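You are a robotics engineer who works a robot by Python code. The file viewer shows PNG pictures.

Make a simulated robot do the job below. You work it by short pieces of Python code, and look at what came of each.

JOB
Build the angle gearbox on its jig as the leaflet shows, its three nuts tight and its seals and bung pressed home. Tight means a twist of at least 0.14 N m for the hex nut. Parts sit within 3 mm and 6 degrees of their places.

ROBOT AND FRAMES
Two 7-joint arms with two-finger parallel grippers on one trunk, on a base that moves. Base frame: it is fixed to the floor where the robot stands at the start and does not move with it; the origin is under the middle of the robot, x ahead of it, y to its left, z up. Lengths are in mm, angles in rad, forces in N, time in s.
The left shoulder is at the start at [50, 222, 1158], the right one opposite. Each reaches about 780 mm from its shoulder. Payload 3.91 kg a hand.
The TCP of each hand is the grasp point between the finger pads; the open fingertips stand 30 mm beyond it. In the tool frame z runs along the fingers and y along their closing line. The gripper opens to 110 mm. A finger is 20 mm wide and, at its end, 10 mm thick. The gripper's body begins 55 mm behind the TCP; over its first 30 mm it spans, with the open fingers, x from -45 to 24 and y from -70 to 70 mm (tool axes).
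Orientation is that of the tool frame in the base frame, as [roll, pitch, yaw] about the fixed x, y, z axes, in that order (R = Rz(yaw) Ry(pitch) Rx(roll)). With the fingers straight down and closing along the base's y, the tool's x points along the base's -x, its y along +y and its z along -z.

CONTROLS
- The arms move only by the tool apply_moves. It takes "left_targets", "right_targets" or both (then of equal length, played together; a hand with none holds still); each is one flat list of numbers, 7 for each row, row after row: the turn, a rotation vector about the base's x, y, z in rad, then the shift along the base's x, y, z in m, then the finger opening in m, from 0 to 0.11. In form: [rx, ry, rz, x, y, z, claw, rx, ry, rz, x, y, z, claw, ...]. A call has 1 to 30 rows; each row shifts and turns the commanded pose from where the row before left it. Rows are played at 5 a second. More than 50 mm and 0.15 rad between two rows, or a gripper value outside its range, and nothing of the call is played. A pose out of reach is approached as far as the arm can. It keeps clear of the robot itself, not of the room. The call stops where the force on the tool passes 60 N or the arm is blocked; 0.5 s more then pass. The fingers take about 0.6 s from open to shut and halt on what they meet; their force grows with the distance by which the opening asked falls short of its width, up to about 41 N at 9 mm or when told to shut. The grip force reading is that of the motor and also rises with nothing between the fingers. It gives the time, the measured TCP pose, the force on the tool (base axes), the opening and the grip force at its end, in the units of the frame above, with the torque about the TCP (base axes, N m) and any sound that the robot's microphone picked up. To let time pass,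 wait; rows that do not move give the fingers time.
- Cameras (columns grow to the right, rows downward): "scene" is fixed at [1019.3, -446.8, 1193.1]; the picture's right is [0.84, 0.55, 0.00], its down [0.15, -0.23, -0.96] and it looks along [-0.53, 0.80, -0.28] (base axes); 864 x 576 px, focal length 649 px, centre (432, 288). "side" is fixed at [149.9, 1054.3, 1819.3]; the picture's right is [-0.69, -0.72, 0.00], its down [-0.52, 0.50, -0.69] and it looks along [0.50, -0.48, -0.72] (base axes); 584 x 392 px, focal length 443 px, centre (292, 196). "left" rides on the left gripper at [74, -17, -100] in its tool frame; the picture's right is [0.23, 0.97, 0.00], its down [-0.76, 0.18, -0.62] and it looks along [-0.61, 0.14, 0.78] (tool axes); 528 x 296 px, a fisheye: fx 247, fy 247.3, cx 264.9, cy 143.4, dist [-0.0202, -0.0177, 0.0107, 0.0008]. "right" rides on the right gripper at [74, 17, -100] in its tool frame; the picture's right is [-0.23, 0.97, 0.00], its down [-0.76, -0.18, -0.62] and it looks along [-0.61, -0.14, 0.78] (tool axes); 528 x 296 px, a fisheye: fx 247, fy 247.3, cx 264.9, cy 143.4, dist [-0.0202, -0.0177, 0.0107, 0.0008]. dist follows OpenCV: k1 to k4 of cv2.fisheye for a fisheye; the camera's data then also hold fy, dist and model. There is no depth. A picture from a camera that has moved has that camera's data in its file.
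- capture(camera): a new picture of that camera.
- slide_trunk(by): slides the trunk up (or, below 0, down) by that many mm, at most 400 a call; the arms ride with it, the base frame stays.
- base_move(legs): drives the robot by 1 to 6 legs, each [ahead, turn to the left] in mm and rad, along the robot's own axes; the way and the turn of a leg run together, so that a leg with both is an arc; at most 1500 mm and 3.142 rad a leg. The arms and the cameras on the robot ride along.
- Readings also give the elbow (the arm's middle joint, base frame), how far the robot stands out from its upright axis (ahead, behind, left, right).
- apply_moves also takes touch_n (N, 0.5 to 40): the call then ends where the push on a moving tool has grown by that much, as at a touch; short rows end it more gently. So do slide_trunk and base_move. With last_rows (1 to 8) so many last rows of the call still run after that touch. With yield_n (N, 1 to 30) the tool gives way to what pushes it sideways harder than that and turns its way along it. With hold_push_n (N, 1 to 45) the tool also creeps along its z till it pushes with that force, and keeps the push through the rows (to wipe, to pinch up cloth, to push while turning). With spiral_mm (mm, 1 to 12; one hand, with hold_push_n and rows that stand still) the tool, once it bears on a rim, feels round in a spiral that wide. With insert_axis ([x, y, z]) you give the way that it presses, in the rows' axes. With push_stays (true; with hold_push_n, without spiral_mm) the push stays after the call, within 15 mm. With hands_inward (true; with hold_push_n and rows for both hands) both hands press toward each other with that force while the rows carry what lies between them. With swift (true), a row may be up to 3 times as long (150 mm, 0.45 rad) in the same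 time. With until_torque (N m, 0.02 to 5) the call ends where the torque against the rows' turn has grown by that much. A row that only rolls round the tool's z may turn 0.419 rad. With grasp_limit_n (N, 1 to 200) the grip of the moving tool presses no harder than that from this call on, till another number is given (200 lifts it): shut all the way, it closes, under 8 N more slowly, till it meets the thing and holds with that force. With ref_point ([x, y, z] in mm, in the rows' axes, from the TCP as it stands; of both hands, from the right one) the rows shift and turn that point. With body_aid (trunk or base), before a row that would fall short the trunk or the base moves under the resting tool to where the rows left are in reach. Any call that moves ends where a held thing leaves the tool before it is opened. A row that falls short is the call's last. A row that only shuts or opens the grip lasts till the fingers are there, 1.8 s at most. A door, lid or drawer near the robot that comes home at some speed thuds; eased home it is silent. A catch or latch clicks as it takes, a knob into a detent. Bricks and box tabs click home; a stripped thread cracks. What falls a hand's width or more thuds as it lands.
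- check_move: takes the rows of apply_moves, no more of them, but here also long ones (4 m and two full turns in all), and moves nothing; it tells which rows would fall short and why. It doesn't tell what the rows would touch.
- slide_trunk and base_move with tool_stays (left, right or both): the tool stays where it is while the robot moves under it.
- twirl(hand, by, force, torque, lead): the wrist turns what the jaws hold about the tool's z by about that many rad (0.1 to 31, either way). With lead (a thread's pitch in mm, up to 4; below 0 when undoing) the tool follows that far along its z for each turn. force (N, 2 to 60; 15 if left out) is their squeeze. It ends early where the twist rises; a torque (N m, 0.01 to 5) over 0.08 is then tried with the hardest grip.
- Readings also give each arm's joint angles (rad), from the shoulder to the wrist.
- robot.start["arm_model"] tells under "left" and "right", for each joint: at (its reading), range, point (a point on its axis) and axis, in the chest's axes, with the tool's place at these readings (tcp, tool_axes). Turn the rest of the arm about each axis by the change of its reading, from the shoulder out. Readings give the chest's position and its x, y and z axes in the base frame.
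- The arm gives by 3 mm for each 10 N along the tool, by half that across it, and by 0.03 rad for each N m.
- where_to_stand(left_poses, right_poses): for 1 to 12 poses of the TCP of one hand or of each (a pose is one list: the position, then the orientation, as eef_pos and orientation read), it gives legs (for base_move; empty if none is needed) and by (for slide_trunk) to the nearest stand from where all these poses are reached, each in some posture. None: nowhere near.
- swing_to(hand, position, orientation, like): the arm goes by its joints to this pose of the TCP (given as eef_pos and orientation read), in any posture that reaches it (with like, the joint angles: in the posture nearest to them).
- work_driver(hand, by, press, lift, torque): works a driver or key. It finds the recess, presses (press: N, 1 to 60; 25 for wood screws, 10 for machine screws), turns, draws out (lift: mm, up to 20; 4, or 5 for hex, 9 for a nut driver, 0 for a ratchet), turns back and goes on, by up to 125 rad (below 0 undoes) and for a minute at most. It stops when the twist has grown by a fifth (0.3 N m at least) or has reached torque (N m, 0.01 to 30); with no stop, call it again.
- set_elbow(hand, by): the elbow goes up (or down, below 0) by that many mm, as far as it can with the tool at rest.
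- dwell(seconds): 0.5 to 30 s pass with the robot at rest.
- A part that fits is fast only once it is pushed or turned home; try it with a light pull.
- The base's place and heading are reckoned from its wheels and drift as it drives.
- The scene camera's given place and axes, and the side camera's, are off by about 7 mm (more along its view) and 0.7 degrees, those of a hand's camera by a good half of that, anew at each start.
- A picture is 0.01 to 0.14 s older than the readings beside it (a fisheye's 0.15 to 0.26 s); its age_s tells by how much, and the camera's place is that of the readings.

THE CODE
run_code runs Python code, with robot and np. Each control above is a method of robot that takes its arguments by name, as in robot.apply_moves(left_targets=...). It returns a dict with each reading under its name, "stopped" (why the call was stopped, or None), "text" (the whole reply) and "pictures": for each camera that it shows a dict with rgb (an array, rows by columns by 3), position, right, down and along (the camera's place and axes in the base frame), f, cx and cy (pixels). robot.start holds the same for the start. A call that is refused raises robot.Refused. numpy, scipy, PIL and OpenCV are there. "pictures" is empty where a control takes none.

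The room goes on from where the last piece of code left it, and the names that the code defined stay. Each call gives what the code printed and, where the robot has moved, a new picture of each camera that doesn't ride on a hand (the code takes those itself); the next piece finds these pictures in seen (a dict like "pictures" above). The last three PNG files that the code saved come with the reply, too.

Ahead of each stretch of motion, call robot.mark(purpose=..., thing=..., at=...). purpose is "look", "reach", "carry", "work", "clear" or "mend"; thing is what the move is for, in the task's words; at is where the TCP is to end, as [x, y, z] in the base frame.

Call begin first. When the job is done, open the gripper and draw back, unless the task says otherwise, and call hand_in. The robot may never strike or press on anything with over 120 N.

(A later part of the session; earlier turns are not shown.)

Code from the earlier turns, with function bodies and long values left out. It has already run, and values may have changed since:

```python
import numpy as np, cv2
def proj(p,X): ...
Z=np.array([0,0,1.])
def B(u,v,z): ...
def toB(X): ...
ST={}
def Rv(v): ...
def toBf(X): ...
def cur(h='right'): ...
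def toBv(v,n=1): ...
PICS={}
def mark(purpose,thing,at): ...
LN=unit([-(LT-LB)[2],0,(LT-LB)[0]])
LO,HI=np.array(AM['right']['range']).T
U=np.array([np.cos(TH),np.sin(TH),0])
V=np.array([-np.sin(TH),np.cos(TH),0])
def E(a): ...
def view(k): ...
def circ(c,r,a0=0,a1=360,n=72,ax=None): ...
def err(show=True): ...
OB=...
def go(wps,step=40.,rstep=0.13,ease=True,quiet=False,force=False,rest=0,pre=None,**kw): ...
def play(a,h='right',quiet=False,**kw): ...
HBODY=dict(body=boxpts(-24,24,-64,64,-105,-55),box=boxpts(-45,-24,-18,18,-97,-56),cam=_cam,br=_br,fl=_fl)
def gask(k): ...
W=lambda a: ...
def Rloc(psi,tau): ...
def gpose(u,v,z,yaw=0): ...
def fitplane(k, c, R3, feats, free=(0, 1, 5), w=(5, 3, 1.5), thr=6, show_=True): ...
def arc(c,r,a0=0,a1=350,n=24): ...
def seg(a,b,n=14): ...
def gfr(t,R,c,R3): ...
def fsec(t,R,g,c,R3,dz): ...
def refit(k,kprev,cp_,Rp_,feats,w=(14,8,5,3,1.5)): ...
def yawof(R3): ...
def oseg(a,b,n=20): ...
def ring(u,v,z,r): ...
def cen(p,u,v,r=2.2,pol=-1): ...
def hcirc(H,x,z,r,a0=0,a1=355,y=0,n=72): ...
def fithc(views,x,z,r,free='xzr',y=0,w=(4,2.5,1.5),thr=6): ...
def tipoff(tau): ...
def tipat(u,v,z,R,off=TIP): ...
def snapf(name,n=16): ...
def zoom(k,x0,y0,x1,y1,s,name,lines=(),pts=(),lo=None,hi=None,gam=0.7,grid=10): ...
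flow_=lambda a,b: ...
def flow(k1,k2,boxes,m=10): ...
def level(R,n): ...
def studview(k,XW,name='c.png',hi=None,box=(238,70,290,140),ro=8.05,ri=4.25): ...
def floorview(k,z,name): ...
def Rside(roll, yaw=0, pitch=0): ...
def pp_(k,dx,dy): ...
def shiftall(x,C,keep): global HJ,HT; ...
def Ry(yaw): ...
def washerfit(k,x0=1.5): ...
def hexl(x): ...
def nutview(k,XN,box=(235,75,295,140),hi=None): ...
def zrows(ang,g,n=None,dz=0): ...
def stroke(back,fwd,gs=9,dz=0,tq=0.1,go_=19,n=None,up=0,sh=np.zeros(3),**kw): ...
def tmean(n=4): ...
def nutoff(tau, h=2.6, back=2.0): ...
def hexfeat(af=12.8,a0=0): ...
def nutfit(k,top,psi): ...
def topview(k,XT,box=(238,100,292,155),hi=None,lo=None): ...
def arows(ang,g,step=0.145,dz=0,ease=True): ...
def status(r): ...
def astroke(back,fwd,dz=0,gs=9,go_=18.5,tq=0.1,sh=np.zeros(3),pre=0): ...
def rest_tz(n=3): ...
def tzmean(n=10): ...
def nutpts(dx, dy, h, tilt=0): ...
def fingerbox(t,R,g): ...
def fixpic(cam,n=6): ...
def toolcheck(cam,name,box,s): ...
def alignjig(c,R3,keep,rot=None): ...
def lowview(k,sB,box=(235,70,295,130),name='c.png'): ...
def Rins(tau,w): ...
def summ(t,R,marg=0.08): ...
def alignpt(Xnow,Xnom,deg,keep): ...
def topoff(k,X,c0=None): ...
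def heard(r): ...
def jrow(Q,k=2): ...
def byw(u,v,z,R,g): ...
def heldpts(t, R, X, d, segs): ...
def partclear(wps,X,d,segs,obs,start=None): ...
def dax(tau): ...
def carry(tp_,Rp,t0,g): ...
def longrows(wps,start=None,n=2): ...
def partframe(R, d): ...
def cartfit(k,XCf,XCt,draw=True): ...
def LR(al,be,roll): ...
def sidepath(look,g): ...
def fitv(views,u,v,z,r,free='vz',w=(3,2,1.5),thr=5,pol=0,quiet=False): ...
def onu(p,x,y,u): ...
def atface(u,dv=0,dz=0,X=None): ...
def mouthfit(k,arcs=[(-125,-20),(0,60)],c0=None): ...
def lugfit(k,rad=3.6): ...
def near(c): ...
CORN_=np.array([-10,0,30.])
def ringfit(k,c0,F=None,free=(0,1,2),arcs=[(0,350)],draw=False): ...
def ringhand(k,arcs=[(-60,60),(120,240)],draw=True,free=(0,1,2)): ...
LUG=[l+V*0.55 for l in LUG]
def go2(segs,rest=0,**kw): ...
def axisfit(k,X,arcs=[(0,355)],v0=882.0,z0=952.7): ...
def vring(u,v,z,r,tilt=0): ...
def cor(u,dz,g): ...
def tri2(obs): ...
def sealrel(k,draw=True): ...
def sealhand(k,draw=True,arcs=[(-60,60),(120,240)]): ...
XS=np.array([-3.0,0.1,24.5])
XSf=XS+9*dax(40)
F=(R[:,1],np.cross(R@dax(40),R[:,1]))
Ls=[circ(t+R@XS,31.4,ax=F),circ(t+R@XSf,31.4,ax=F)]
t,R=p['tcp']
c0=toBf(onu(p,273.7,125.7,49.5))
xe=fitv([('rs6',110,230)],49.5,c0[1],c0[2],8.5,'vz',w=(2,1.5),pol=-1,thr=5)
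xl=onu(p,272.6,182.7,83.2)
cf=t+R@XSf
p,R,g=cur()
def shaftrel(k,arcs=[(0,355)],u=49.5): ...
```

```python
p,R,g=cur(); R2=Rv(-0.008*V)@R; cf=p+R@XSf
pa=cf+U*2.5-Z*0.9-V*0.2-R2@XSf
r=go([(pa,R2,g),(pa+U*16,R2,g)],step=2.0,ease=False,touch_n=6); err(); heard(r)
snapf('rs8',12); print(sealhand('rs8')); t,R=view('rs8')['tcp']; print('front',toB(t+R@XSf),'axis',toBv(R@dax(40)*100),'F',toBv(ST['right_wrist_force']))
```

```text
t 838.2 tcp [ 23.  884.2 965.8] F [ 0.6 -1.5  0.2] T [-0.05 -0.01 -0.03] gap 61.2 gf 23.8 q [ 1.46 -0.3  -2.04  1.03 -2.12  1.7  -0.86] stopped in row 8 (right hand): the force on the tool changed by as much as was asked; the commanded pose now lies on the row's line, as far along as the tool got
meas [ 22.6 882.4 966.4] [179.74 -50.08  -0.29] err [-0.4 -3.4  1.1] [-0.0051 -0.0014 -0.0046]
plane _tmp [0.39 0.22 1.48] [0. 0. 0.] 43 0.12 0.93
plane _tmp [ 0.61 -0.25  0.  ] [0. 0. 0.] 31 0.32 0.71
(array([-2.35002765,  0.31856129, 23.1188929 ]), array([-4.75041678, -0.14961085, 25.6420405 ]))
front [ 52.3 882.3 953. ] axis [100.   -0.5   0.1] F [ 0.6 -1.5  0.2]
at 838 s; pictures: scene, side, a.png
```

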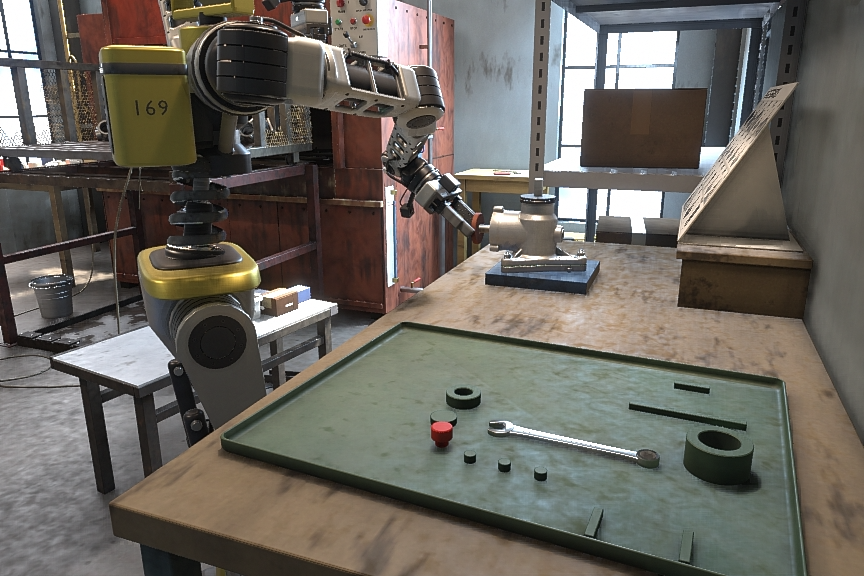

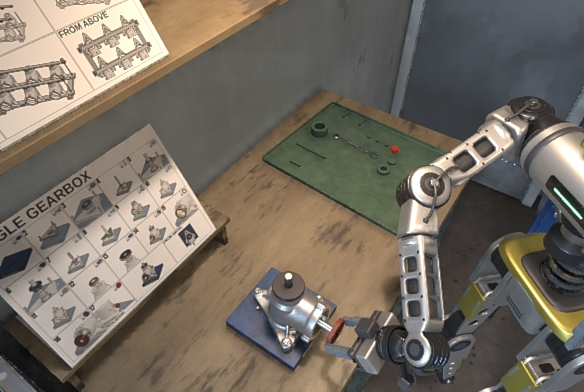

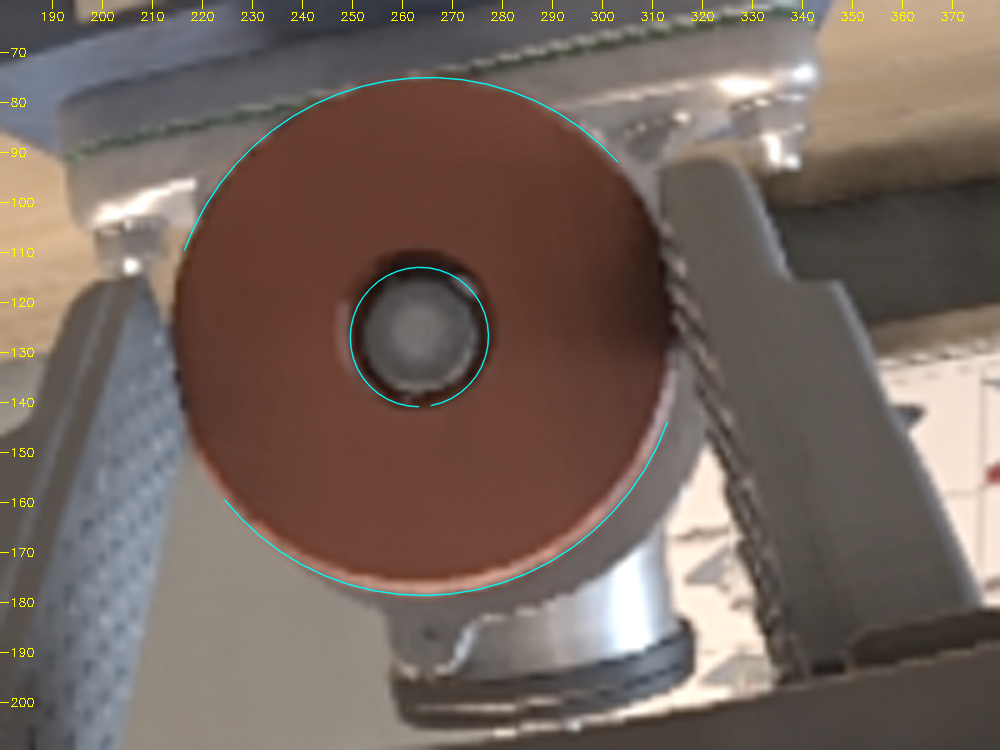

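```python
print(r['text'][:1200])
t,R=view('rs8')['tcp']
zoom('rs8',240,100,300,150,16,'a.png',lo=10,hi=150,gam=0.8,lines=[circ(t+R@(XS+5*dax(40)),6.5,ax=(V,Z)),circ(t+R@(XS+1.0*dax(40)),8.6,ax=(V,Z))])
PICS['s_838']=fixpic('S0',10); PICS['d_838']=fixpic('D0',10)
F=(R[:,1],np.cross(R@dax(40),R[:,1])); Ls=[circ(t+R@XS,31.4,ax=F),circ(t+R@XSf,31.4,ax=F)]
zoom('s_838',440,190,530,260,11,'b.png',lines=Ls,lo=0,hi=220)
zoom('d_838',305,305,375,365,14,'c.png',lines=Ls,lo=0,hi=220)
```

```text
clock: 838.2
left_eef_pos: [37.6, 633.1, 1274.4]
left_orientation: [-3.141, 0.002, -2.128]
left_wrist_force: [-0.2, -0.1, 0.2]
left_wrist_torque: [0.0, 0.0, -0.02]
left_finger_gap: 109.9
left_grip_force: 0.0
left_joint angles: [0.105, 2.19, 0.443, 2.094, -0.761, 1.662, -2.464]
left_elbow: [-229.7, 526.2, 1422.8]
right_eef_pos: [384.0, 681.9, 965.8]
right_orientation: [-3.135, 0.876, -2.973]
right_wrist_force: [0.8, -1.4, 0.2]
right_wrist_torque: [-0.05, -0.02, -0.03]
right_finger_gap: 61.2
right_grip_force: 23.8
right_joint angles: [1.464, -0.298, -2.042, 1.033, -2.117, 1.703, -0.859]
right_elbow: [409.5, 456.1, 1203.7]
right joints allow a turn about the tool's z of: [4.014, -2.094]
trunk travel left (down, up): [-485.0, -3.0]
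robot x, y, heading: [136.2, 243.8, 1.009]
stands out: [556.0, 293.0, 534.0, 293.0]
chest position: [135.2, 239.6, 1242.9]
chest axes: [[0.5307, 0.8475, 0.0003], [-0.8475, 0.5307, 0.0001], [0.0, -0.0003, 1.0]]
stops so far: 1
stopped in row 8 (right hand): the force on the tool changed by as much as was asked; the commanded pose now lies on the row's line, as far along as the tool got
at 838 s; pictures: a.png, b.png, c.png
```

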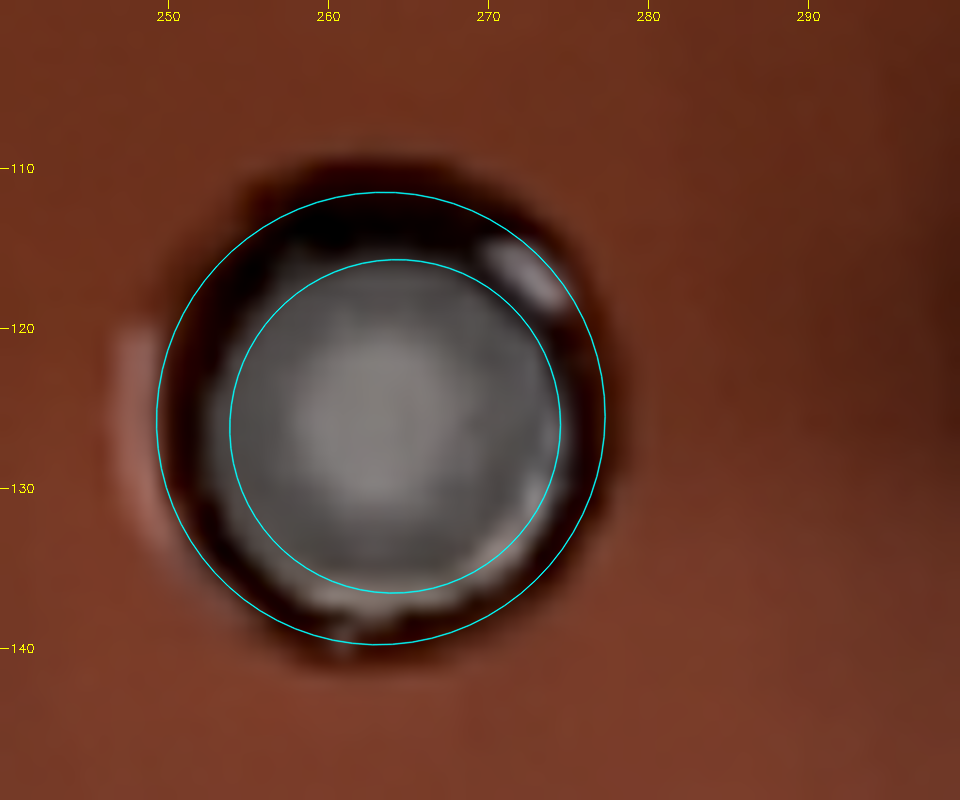

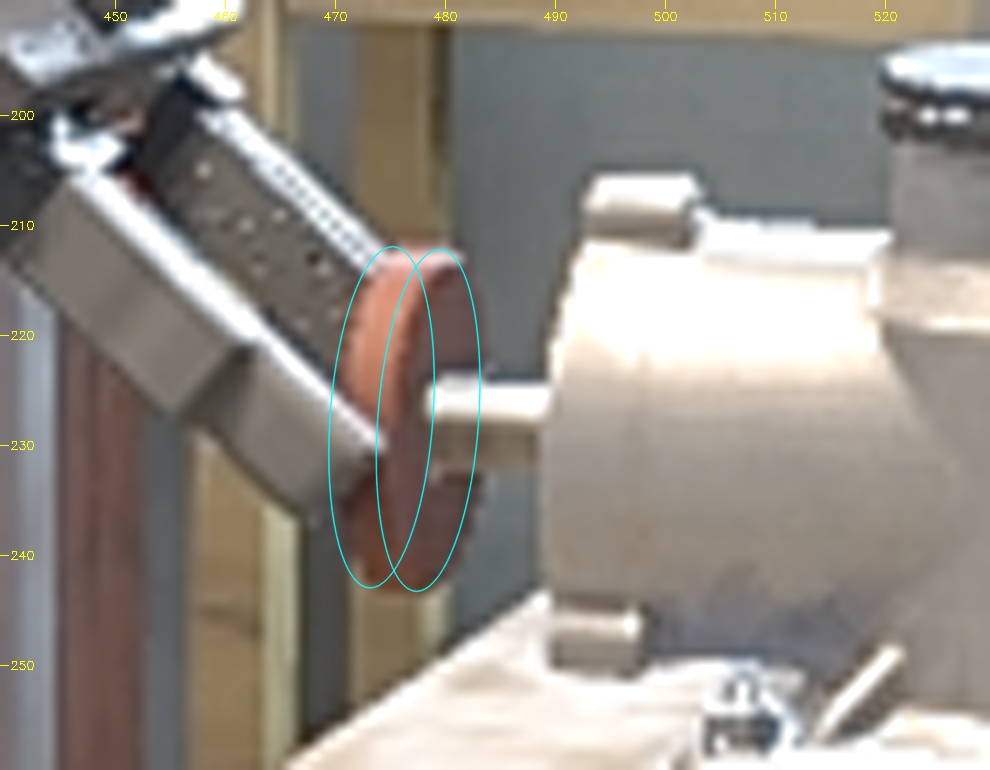

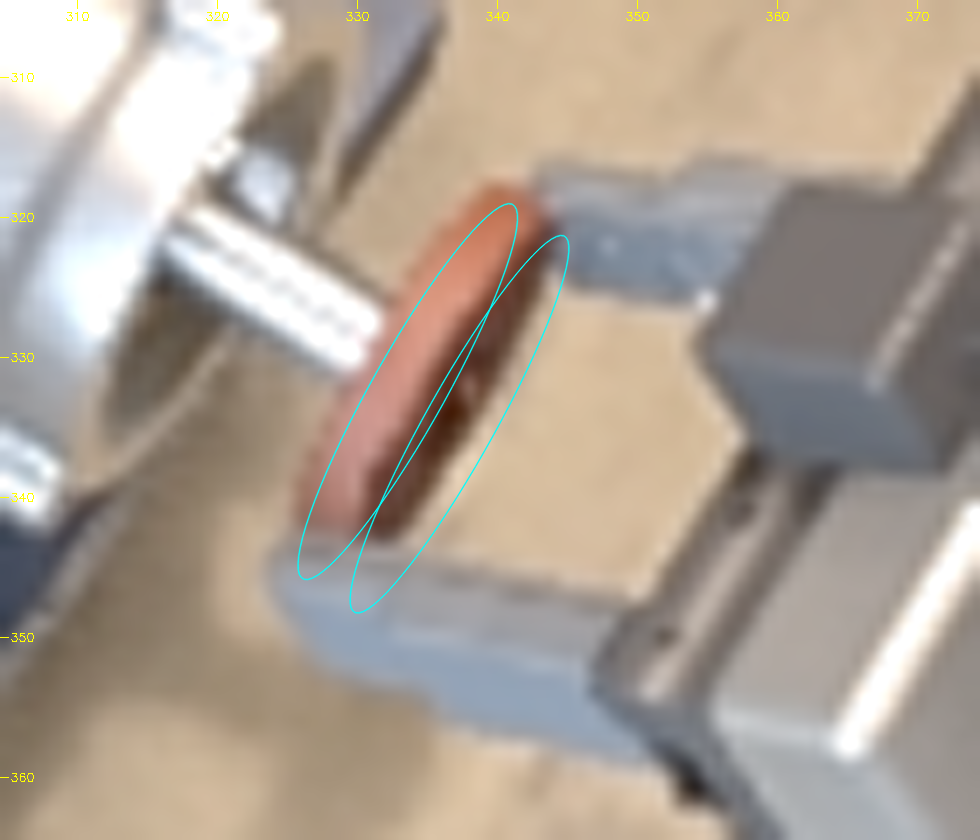

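```python
def rowsB(L,g):  # rows from bench-frame steps (du,dv,dz)
    return [[0,0,0,*((U*a+V*b+Z*c)/1000),g/1000] for a,b,c in L]
r=play(rowsB([(0,-0.5,0),(0.3,-0.5,0),(0.5,-0.2,0),(1,0,0),(1,0,0),(1.5,0,0),(2,0,0),(2,0,0),(2,0,0),(2,0,0)],55),touch_n=8); heard(r)
snapf('rs9',12); print(sealhand('rs9')); t,R=view('rs9')['tcp']; print('front',toB(t+R@XSf),'axis',toBv(R@dax(40)*100),'F',toBv(ST['right_wrist_force']))
```

```text
t 840.5 tcp [ 34.4 883.8 965.4] F [ 1.3 -0.8 -0.9] T [-0.02 -0.04  0.01] gap 61.2 gf 24.2 q [ 1.47 -0.28 -2.05  1.04 -2.12  1.69 -0.87] 
plane _tmp [0.38 0.16 1.58] [0. 0. 0.] 42 0.14 0.95
plane _tmp [-1.14  0.84  0.  ] [0. 0. 0.] 21 0.36 0.86
(array([-2.27213605,  0.25668613, 23.04238335]), array([-3.41204728,  0.93958535, 26.76506586]))
front [ 63.  883.5 951.6] axis [100.   -0.4  -0. ] F [ 1.3 -0.8 -0.9]
at 841 s; pictures: scene, side, a.png
```

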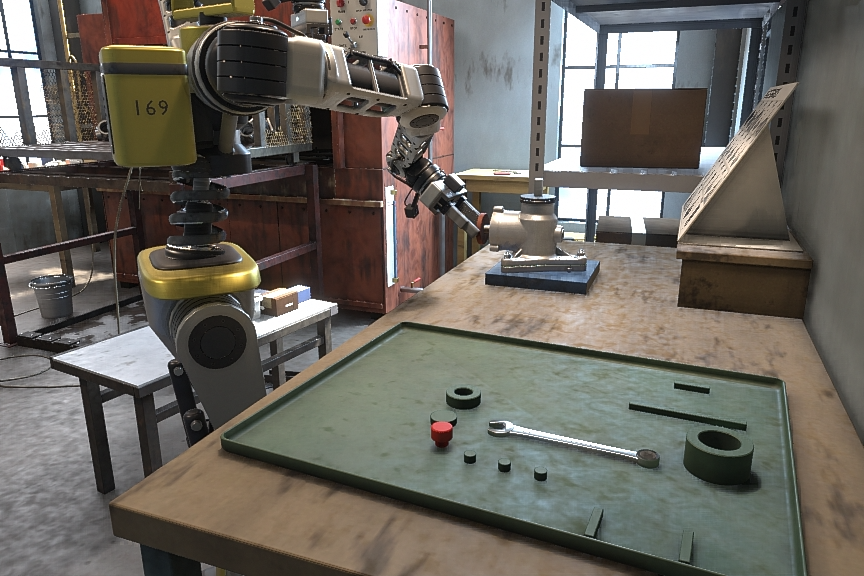

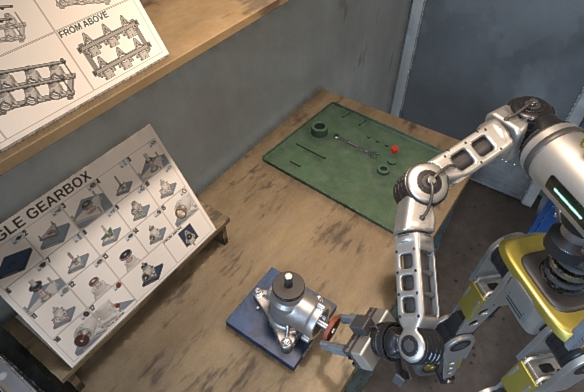

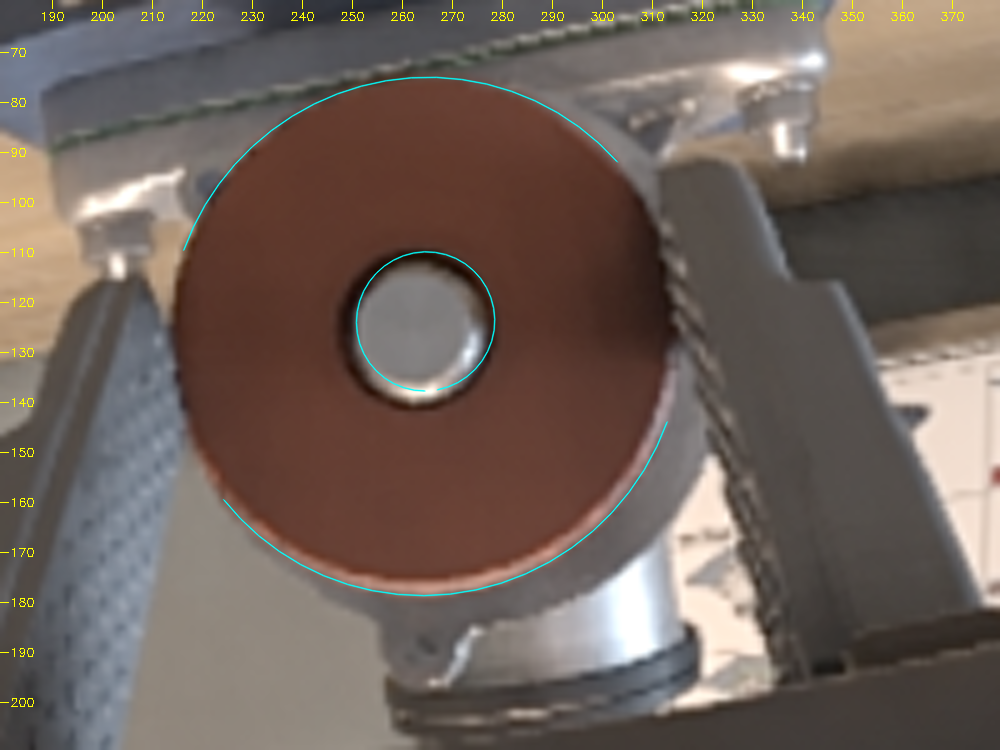

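```python
r=play(rowsB([(3,-0.1,0)]*5+[(2,0,0)]*2+[(1,0,0)]*10,55),touch_n=6); heard(r)
snapf('rs10',12); print(sealhand('rs10')); t,R=view('rs10')['tcp']; print('front',toB(t+R@XSf),'corner',toB(t+R@CORN_),'axis',toBv(R@dax(40)*100),'F',toBv(ST['right_wrist_force']))
PICS['s_84']=fixpic('S0',10); PICS['d_84']=fixpic('D0',10)
zoom('s_84',450,190,540,260,11,'b.png',lo=0,hi=220)
zoom('d_84',295,295,365,355,14,'c.png',lo=0,hi=240)
```

```text
t 843.7 tcp [ 54.1 880.9 965.6] F [-1.   0.5 -0.7] T [0.01 0.02 0.  ] gap 61.2 gf 23.4 q [ 1.48 -0.23 -2.05  1.05 -2.13  1.66 -0.89] stopped in row 13 (right hand): the force on the tool changed by as much as was asked; the commanded pose now lies on the row's line, as far along as the tool got
plane _tmp [0.43 0.17 1.65] [0. 0. 0.] 44 0.17 0.95
plane _tmp [0.12 0.92 0.  ] [0. 0. 0.] 18 0.34 0.61
(array([-2.26981293,  0.27429142, 22.96125071]), array([-4.38042153,  1.02287277, 25.95250338]))
front [ 83.3 882.  952.2] corner [ 83.  881.9 954. ] axis [100.   -0.2   0.1] F [-1.   0.5 -0.7]
at 844 s; pictures: scene, side, a.png, b.png, c.png
```

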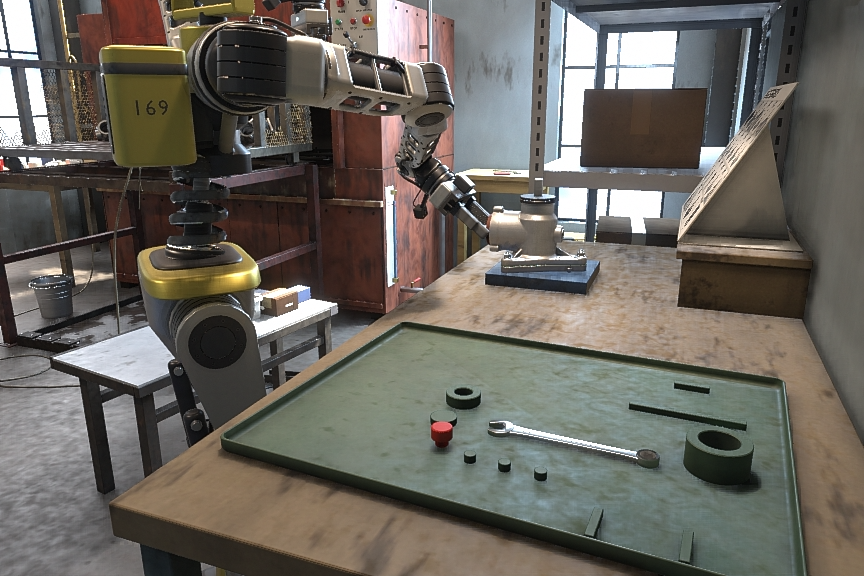

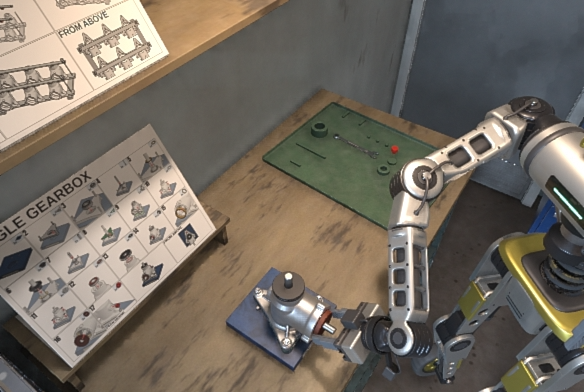

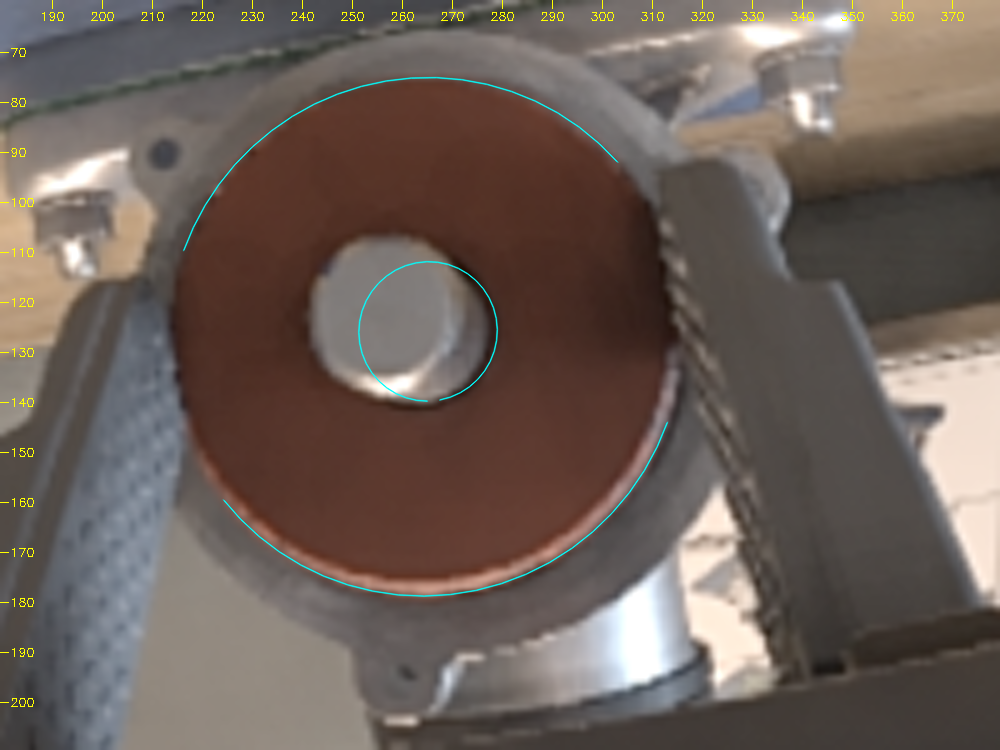

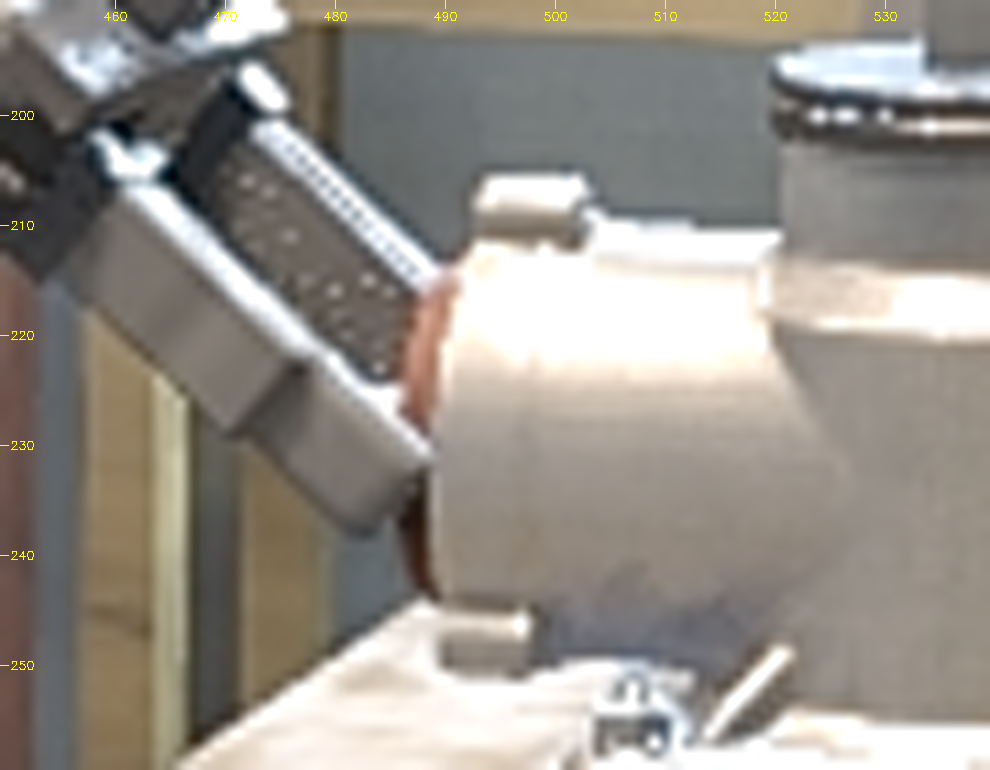

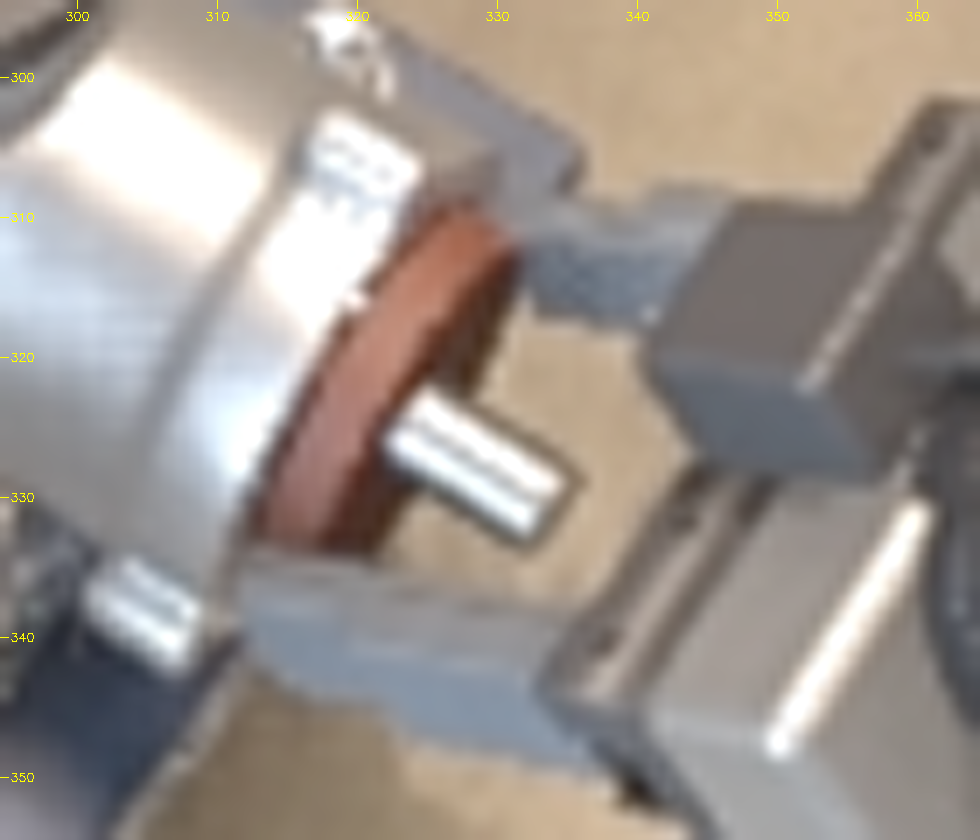

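```python
mark('work','red seal',atface(86,0,0,CORN_))
rows=rowsB([(-0.3,0,0)],62)+rowsB([(-0.5,0,0)],68)+rowsB([(-2,0,0),(-5,0,-0.3),(-5,0,-0.4)],68)+rowsB([(-2.5,0,-0.3)],68)+rowsB([(0,0,0)],52)+rowsB([(0,0,0)],38)+rowsB([(0,0,0)]*3,34)
r=play(rows); heard(r)
snapf('rs11',12); t,R=view('rs11')['tcp']; print('corner',toB(t+R@CORN_),'F',toBv(ST['right_wrist_force']))
zoom('rs11',180,50,380,210,5,'a.png',lo=0,hi=220)
PICS['s_85']=fixpic('S0',10); PICS['d_85']=fixpic('D0',10)
zoom('s_85',450,190,540,260,11,'b.png',lo=0,hi=220)
zoom('d_85',295,295,365,355,14,'c.png',lo=0,hi=240)
```

```text
t 847.2 tcp [ 39.6 882.1 962.8] F [-0.3 -0.8  0.1] T [ 0.02 -0.01  0.01] gap 34.1 gf 0.2 q [ 1.48 -0.26 -2.05  1.06 -2.12  1.67 -0.87] 
corner [ 68.9 882.2 953.6] F [-0.3 -0.8  0.1]
at 847 s; pictures: scene, side, a.png, b.png, c.png
```

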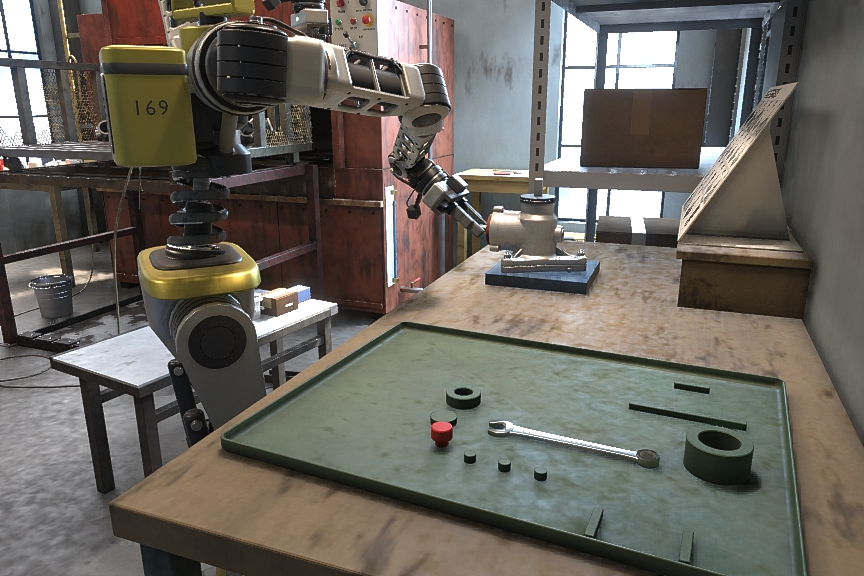

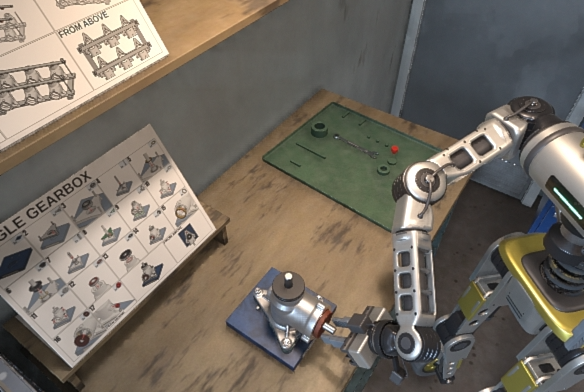

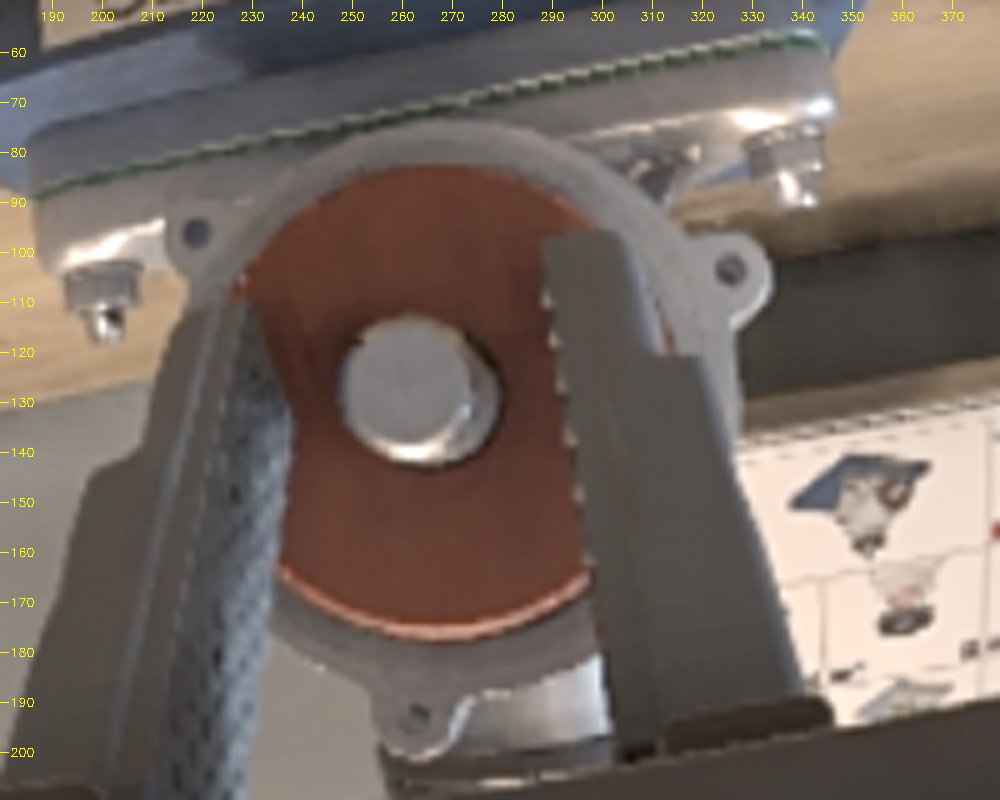

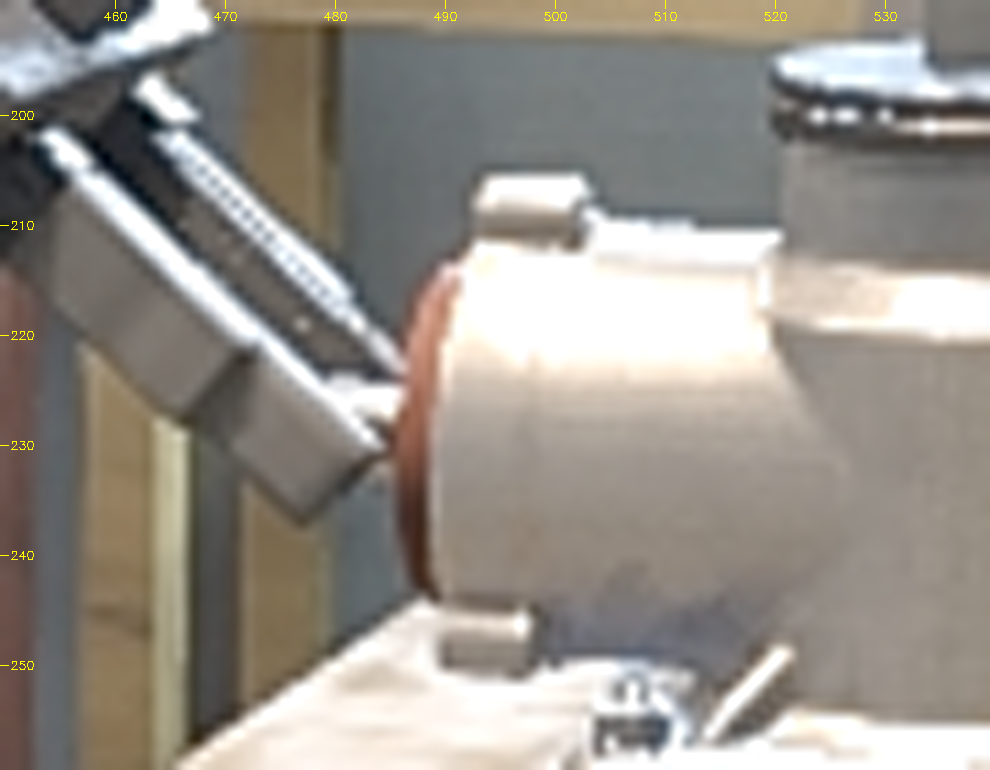

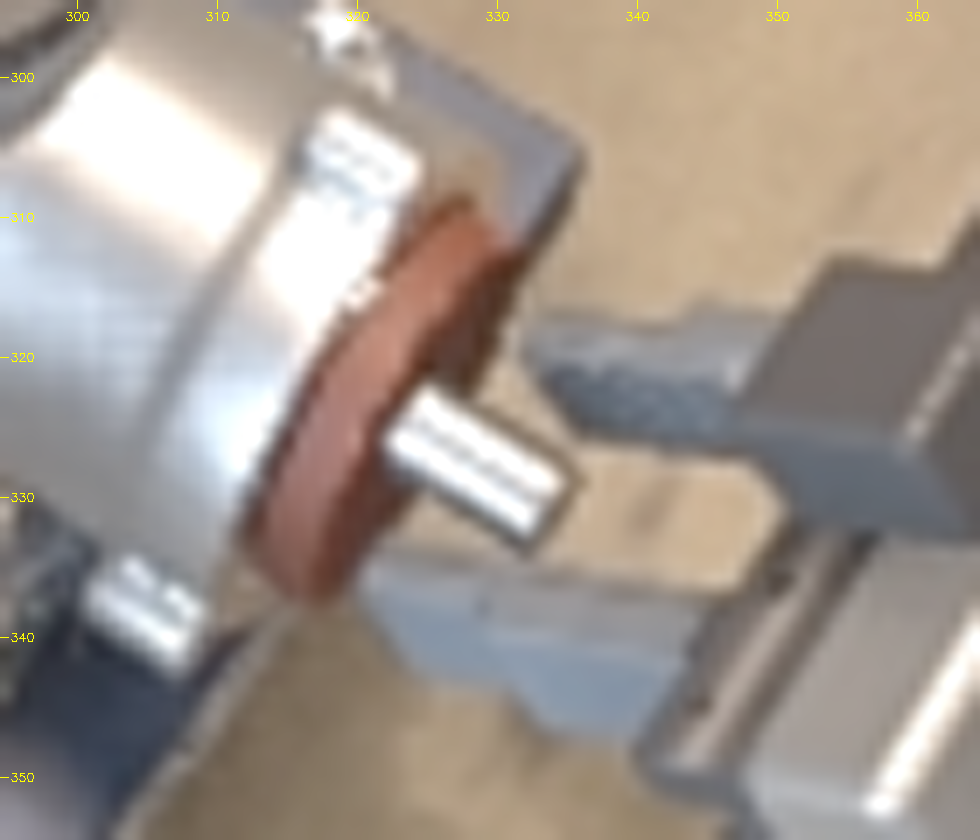

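```python
r=play(rowsB([(2,0,-0.6),(2,0,-0.6)]+[(1.5,0,0)]*6+[(1,0,0)]*10,34),touch_n=10); heard(r)
snapf('rs12',12); t,R=view('rs12')['tcp']; print('corner',toB(t+R@CORN_),'F',toBv(ST['right_wrist_force']))
zoom('rs12',180,50,380,210,5,'a.png',lo=0,hi=220)
PICS['s_86']=fixpic('S0',10); PICS['d_86']=fixpic('D0',10)
zoom('s_86',450,190,540,260,11,'b.png',lo=0,hi=220)
zoom('d_86',295,295,365,355,14,'c.png',lo=0,hi=240)
```

```text
t 851.3 tcp [ 55.2 883.  963.8] F [-3.  -0.3 -0.6] T [ 0.    0.01 -0.05] gap 34.1 gf 0.6 q [ 1.48 -0.23 -2.06  1.05 -2.12  1.65 -0.89] heard: snap | stopped in row 18 (right hand): the force on the tool changed by as much as was asked; the commanded pose now lies on the row's line, as far along as the tool got
corner [ 83.2 882.7 952.5] F [-3.  -0.3 -0.6]
at 851 s; pictures: scene, side, a.png, b.png, c.png
```

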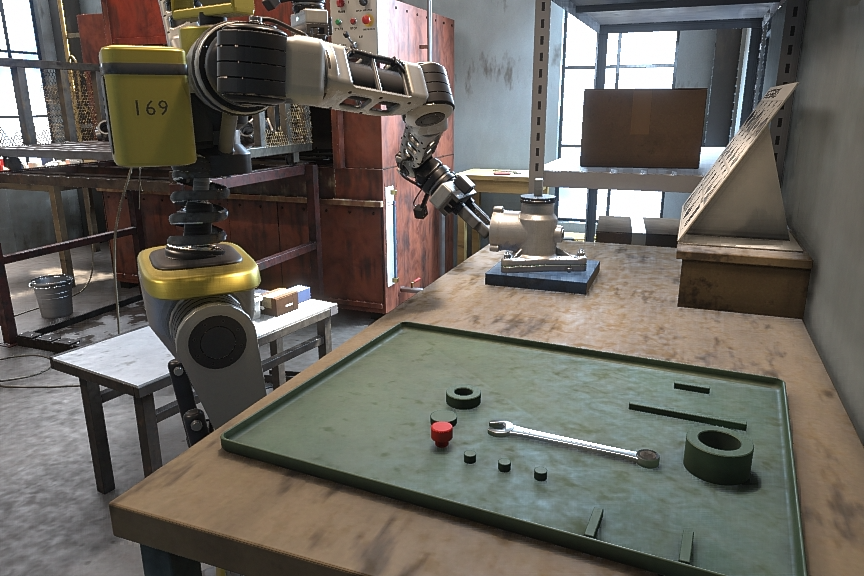

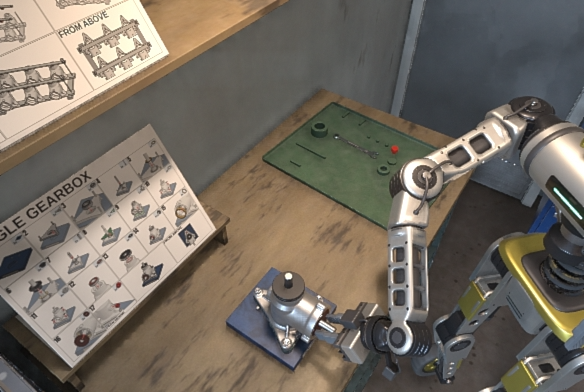

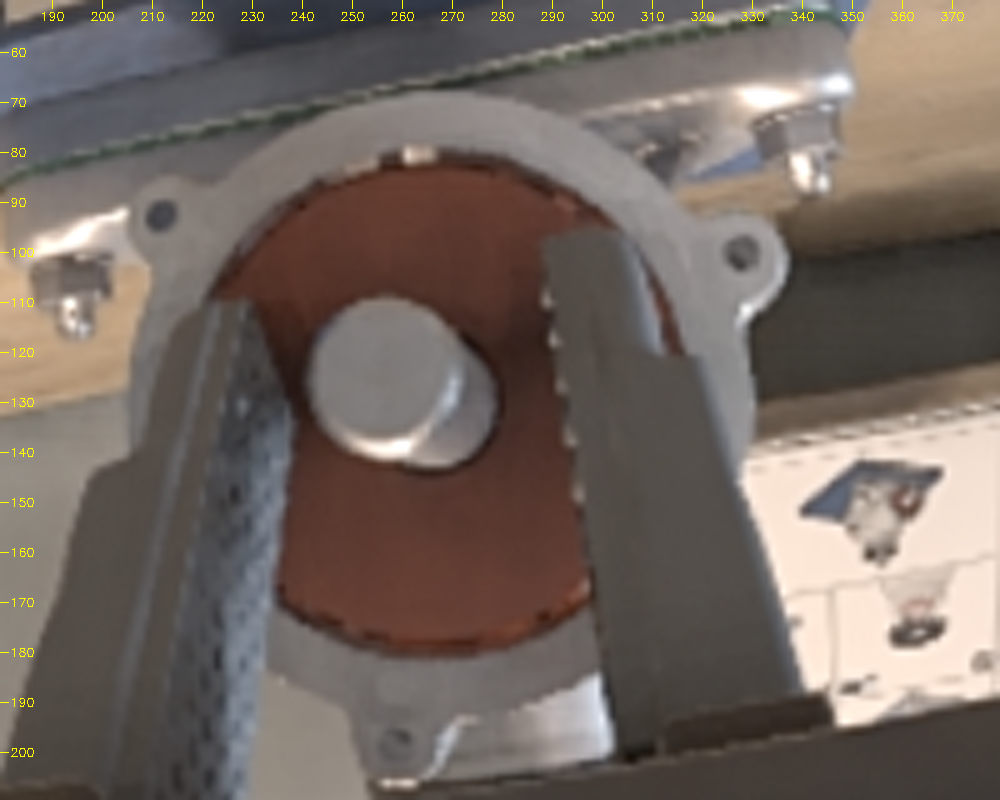

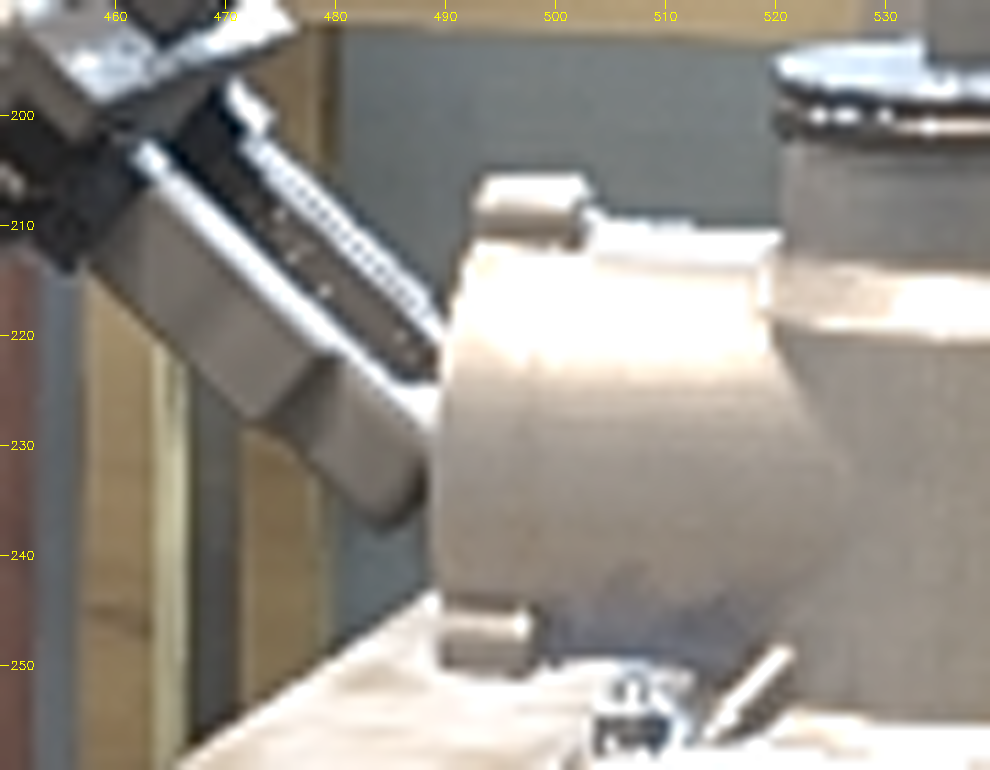

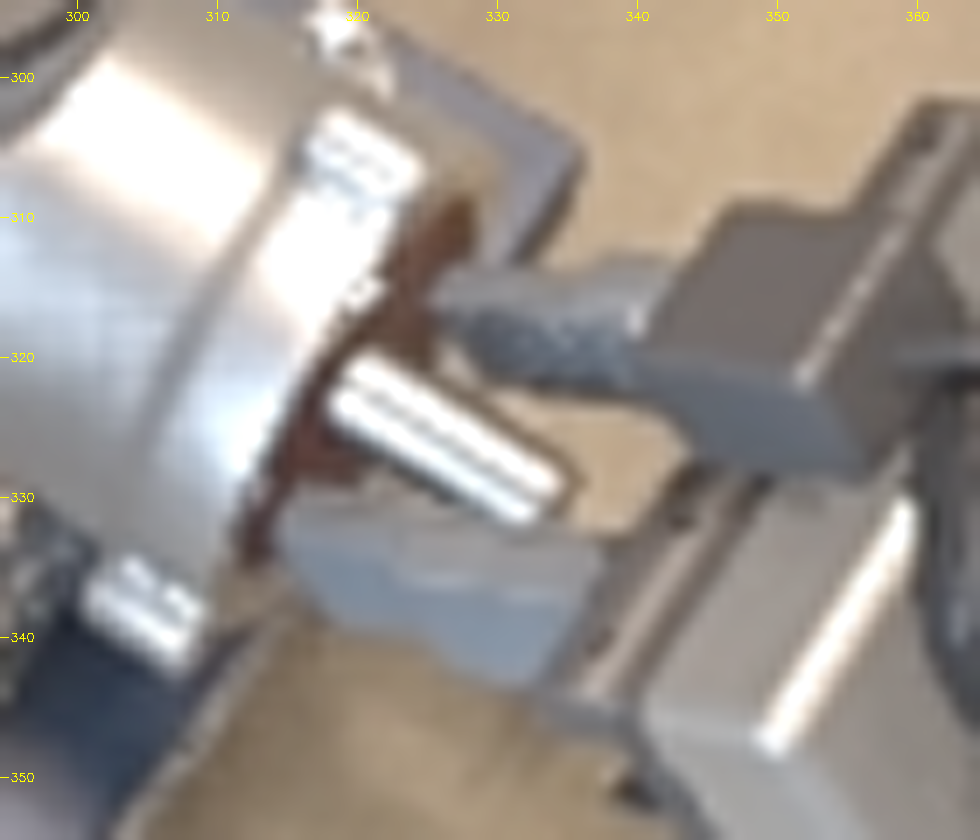

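```python
print(OB); print(LN); print(LO,HI)
for k,v in HBODY.items(): print(k,v.min(0),v.max(0),len(v))
# earlier hand pictures that see the rear port's face
PT=B(218,880.6,954); out=[]
for k in PICS:
    if k.startswith('_'): continue
    try: p=view(k)
    except Exception as e: continue
    if 'tcp' not in p: continue
    d=p['position']-PT; px=proj(p,PT)[0]
    if d@U>0 and 0<px[0]<528 and 0<px[1]<296: out.append((k,round(float(d@U/np.linalg.norm(d)),2),round(float(np.linalg.norm(d))),px.round().tolist()))
print(out)
```

```text
{'cart': (488, 242, 9, 970), 'cartb': (488, 242, 32, 909), 'jig': (171, 878, 95, 927), 'tray': (0, 0, 3000, 890), 'cup': (220, 291, 20, 877), 'jshaft': (171, 878, 9, 1057), 'jgear': (171.5, 879, 26, 941), 'jtube': (171.5, 879, 12, 1005), 'jhous': (171, 878.6, 42, 1019), 'jboss': (120, 878.6, 50, 1002)}
[-0.86228586  0.          0.50642185]
[-1.15192 -0.40143 -2.56563  0.03491 -2.86234 -2.00713 -3.00197] [2.96706 2.56563 2.56563 2.51327 2.86234 2.00713 3.00197]
body [ -24.  -64. -105.] [ 24.  64. -55.] 1914
box [-45. -18. -97.] [-24.  18. -56.] 440
cam [  64.62407659    3.46986644 -129.44659173] [110.45629796  39.79972369 -88.44538275] 324
br [  30.    2. -131.] [  86.   25. -112.] 156
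fl [ -37.85255243  -37.95759616 -190.        ] [  38.           37.96312021 -110.        ] 396
[('jig2', 0.14, 221, [197.0, 174.0]), ('tray1', 0.22, 609, [263.0, 287.0]), ('tray1b', 0.22, 609, [263.0, 287.0]), ('pj1', 0.33, 107, [215.0, 50.0]), ('pj2', 0.58, 85, [214.0, 123.0]), ('pj3', 0.62, 77, [189.0, 131.0]), ('pj4', 0.62, 77, [189.0, 133.0]), ('pj5', 0.63, 77, [188.0, 134.0]), ('pj6', 0.37, 129, [188.0, 57.0]), ('h4', 0.1, 342, [262.0, 3.0]), ('h5', 0.17, 208, [262.0, 18.0]), ('h6', 0.2, 173, [260.0, 27.0]), ('h7', 0.2, 173, [259.0, 28.0]), ('w17', 0.7, 166, [260.0, 179.0]), ('w18', 0.75, 156, [263.0, 195.0]), ('w19', 0.79, 149, [263.0, 211.0]), ('w20', 0.72, 164, [260.0, 186.0]), ('n1', 0.35, 542, [54.0, 205.0]), ('w21', 0.37, 782, [37.0, 277.0]), ('w22', 0.36, 776, [35.0, 281.0]), ('w23', 0.36, 775, [34.0, 283.0]), ('w24', 0.37, 777, [37.0, 274.0]), ('u3', 0.7, 165, [226.0, 177.0]), ('u4', 0.72, 156, [224.0, 184.0]), ('u5', 0.74, 149, [223.0, 193.0]), ('u6', 0.59, 144, [315.0, 188.0]), ('u7', 0.56, 140, [317.0, 189.0]), ('u8', 0.56, 140, [319.0, 187.0]), ('u9', 0.56, 139, [316.0, 192.0]), ('u10', 0.8, 151, [245.0, 202.0]), ('u11', 0.68, 148, [297.0, 196.0]), ('u12', 0.77, 152, [272.0, 202.0]), ('u13', 0.78, 147, [230.0, 203.0]), ('u14', 0.8, 148, [263.0, 208.0]), ('u15', 0.79, 148, [233.0, 205.0]), ('u16', 0.73, 166, [244.0, 175.0]), ('n3l', 0.06, 154, [445.0, 122.0]), ('n3m', 0.07, 148, [452.0, 121.0]), ('n3n', 0.08, 147, [451.0, 124.0]), ('rb4', 0.04, 252, [294.0, 25.0]), ('rb5', 0.02, 246, [300.0, 23.0]), ('rb6', 0.02, 210, [306.0, 32.0]), ('rb7', 0.03, 204, [308.0, 38.0]), ('rb8', 0.03, 201, [308.0, 36.0]), ('rb9', 0.02, 201, [308.0, 36.0]), ('rb10', 0.02, 206, [309.0, 33.0]), ('bs4', 0.03, 238, [298.0, 24.0]), ('bs5', 0.03, 236, [300.0, 28.0]), ('bs6', 0.03,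 198, [309.0, 37.0]), ('bs7', 0.03, 196, [309.0, 36.0]), ('bs8', 0.03, 197, [309.0, 34.0]), ('bs9', 0.03, 200, [308.0, 34.0])]
at 851 s; pictures: none, as the robot has not moved
```

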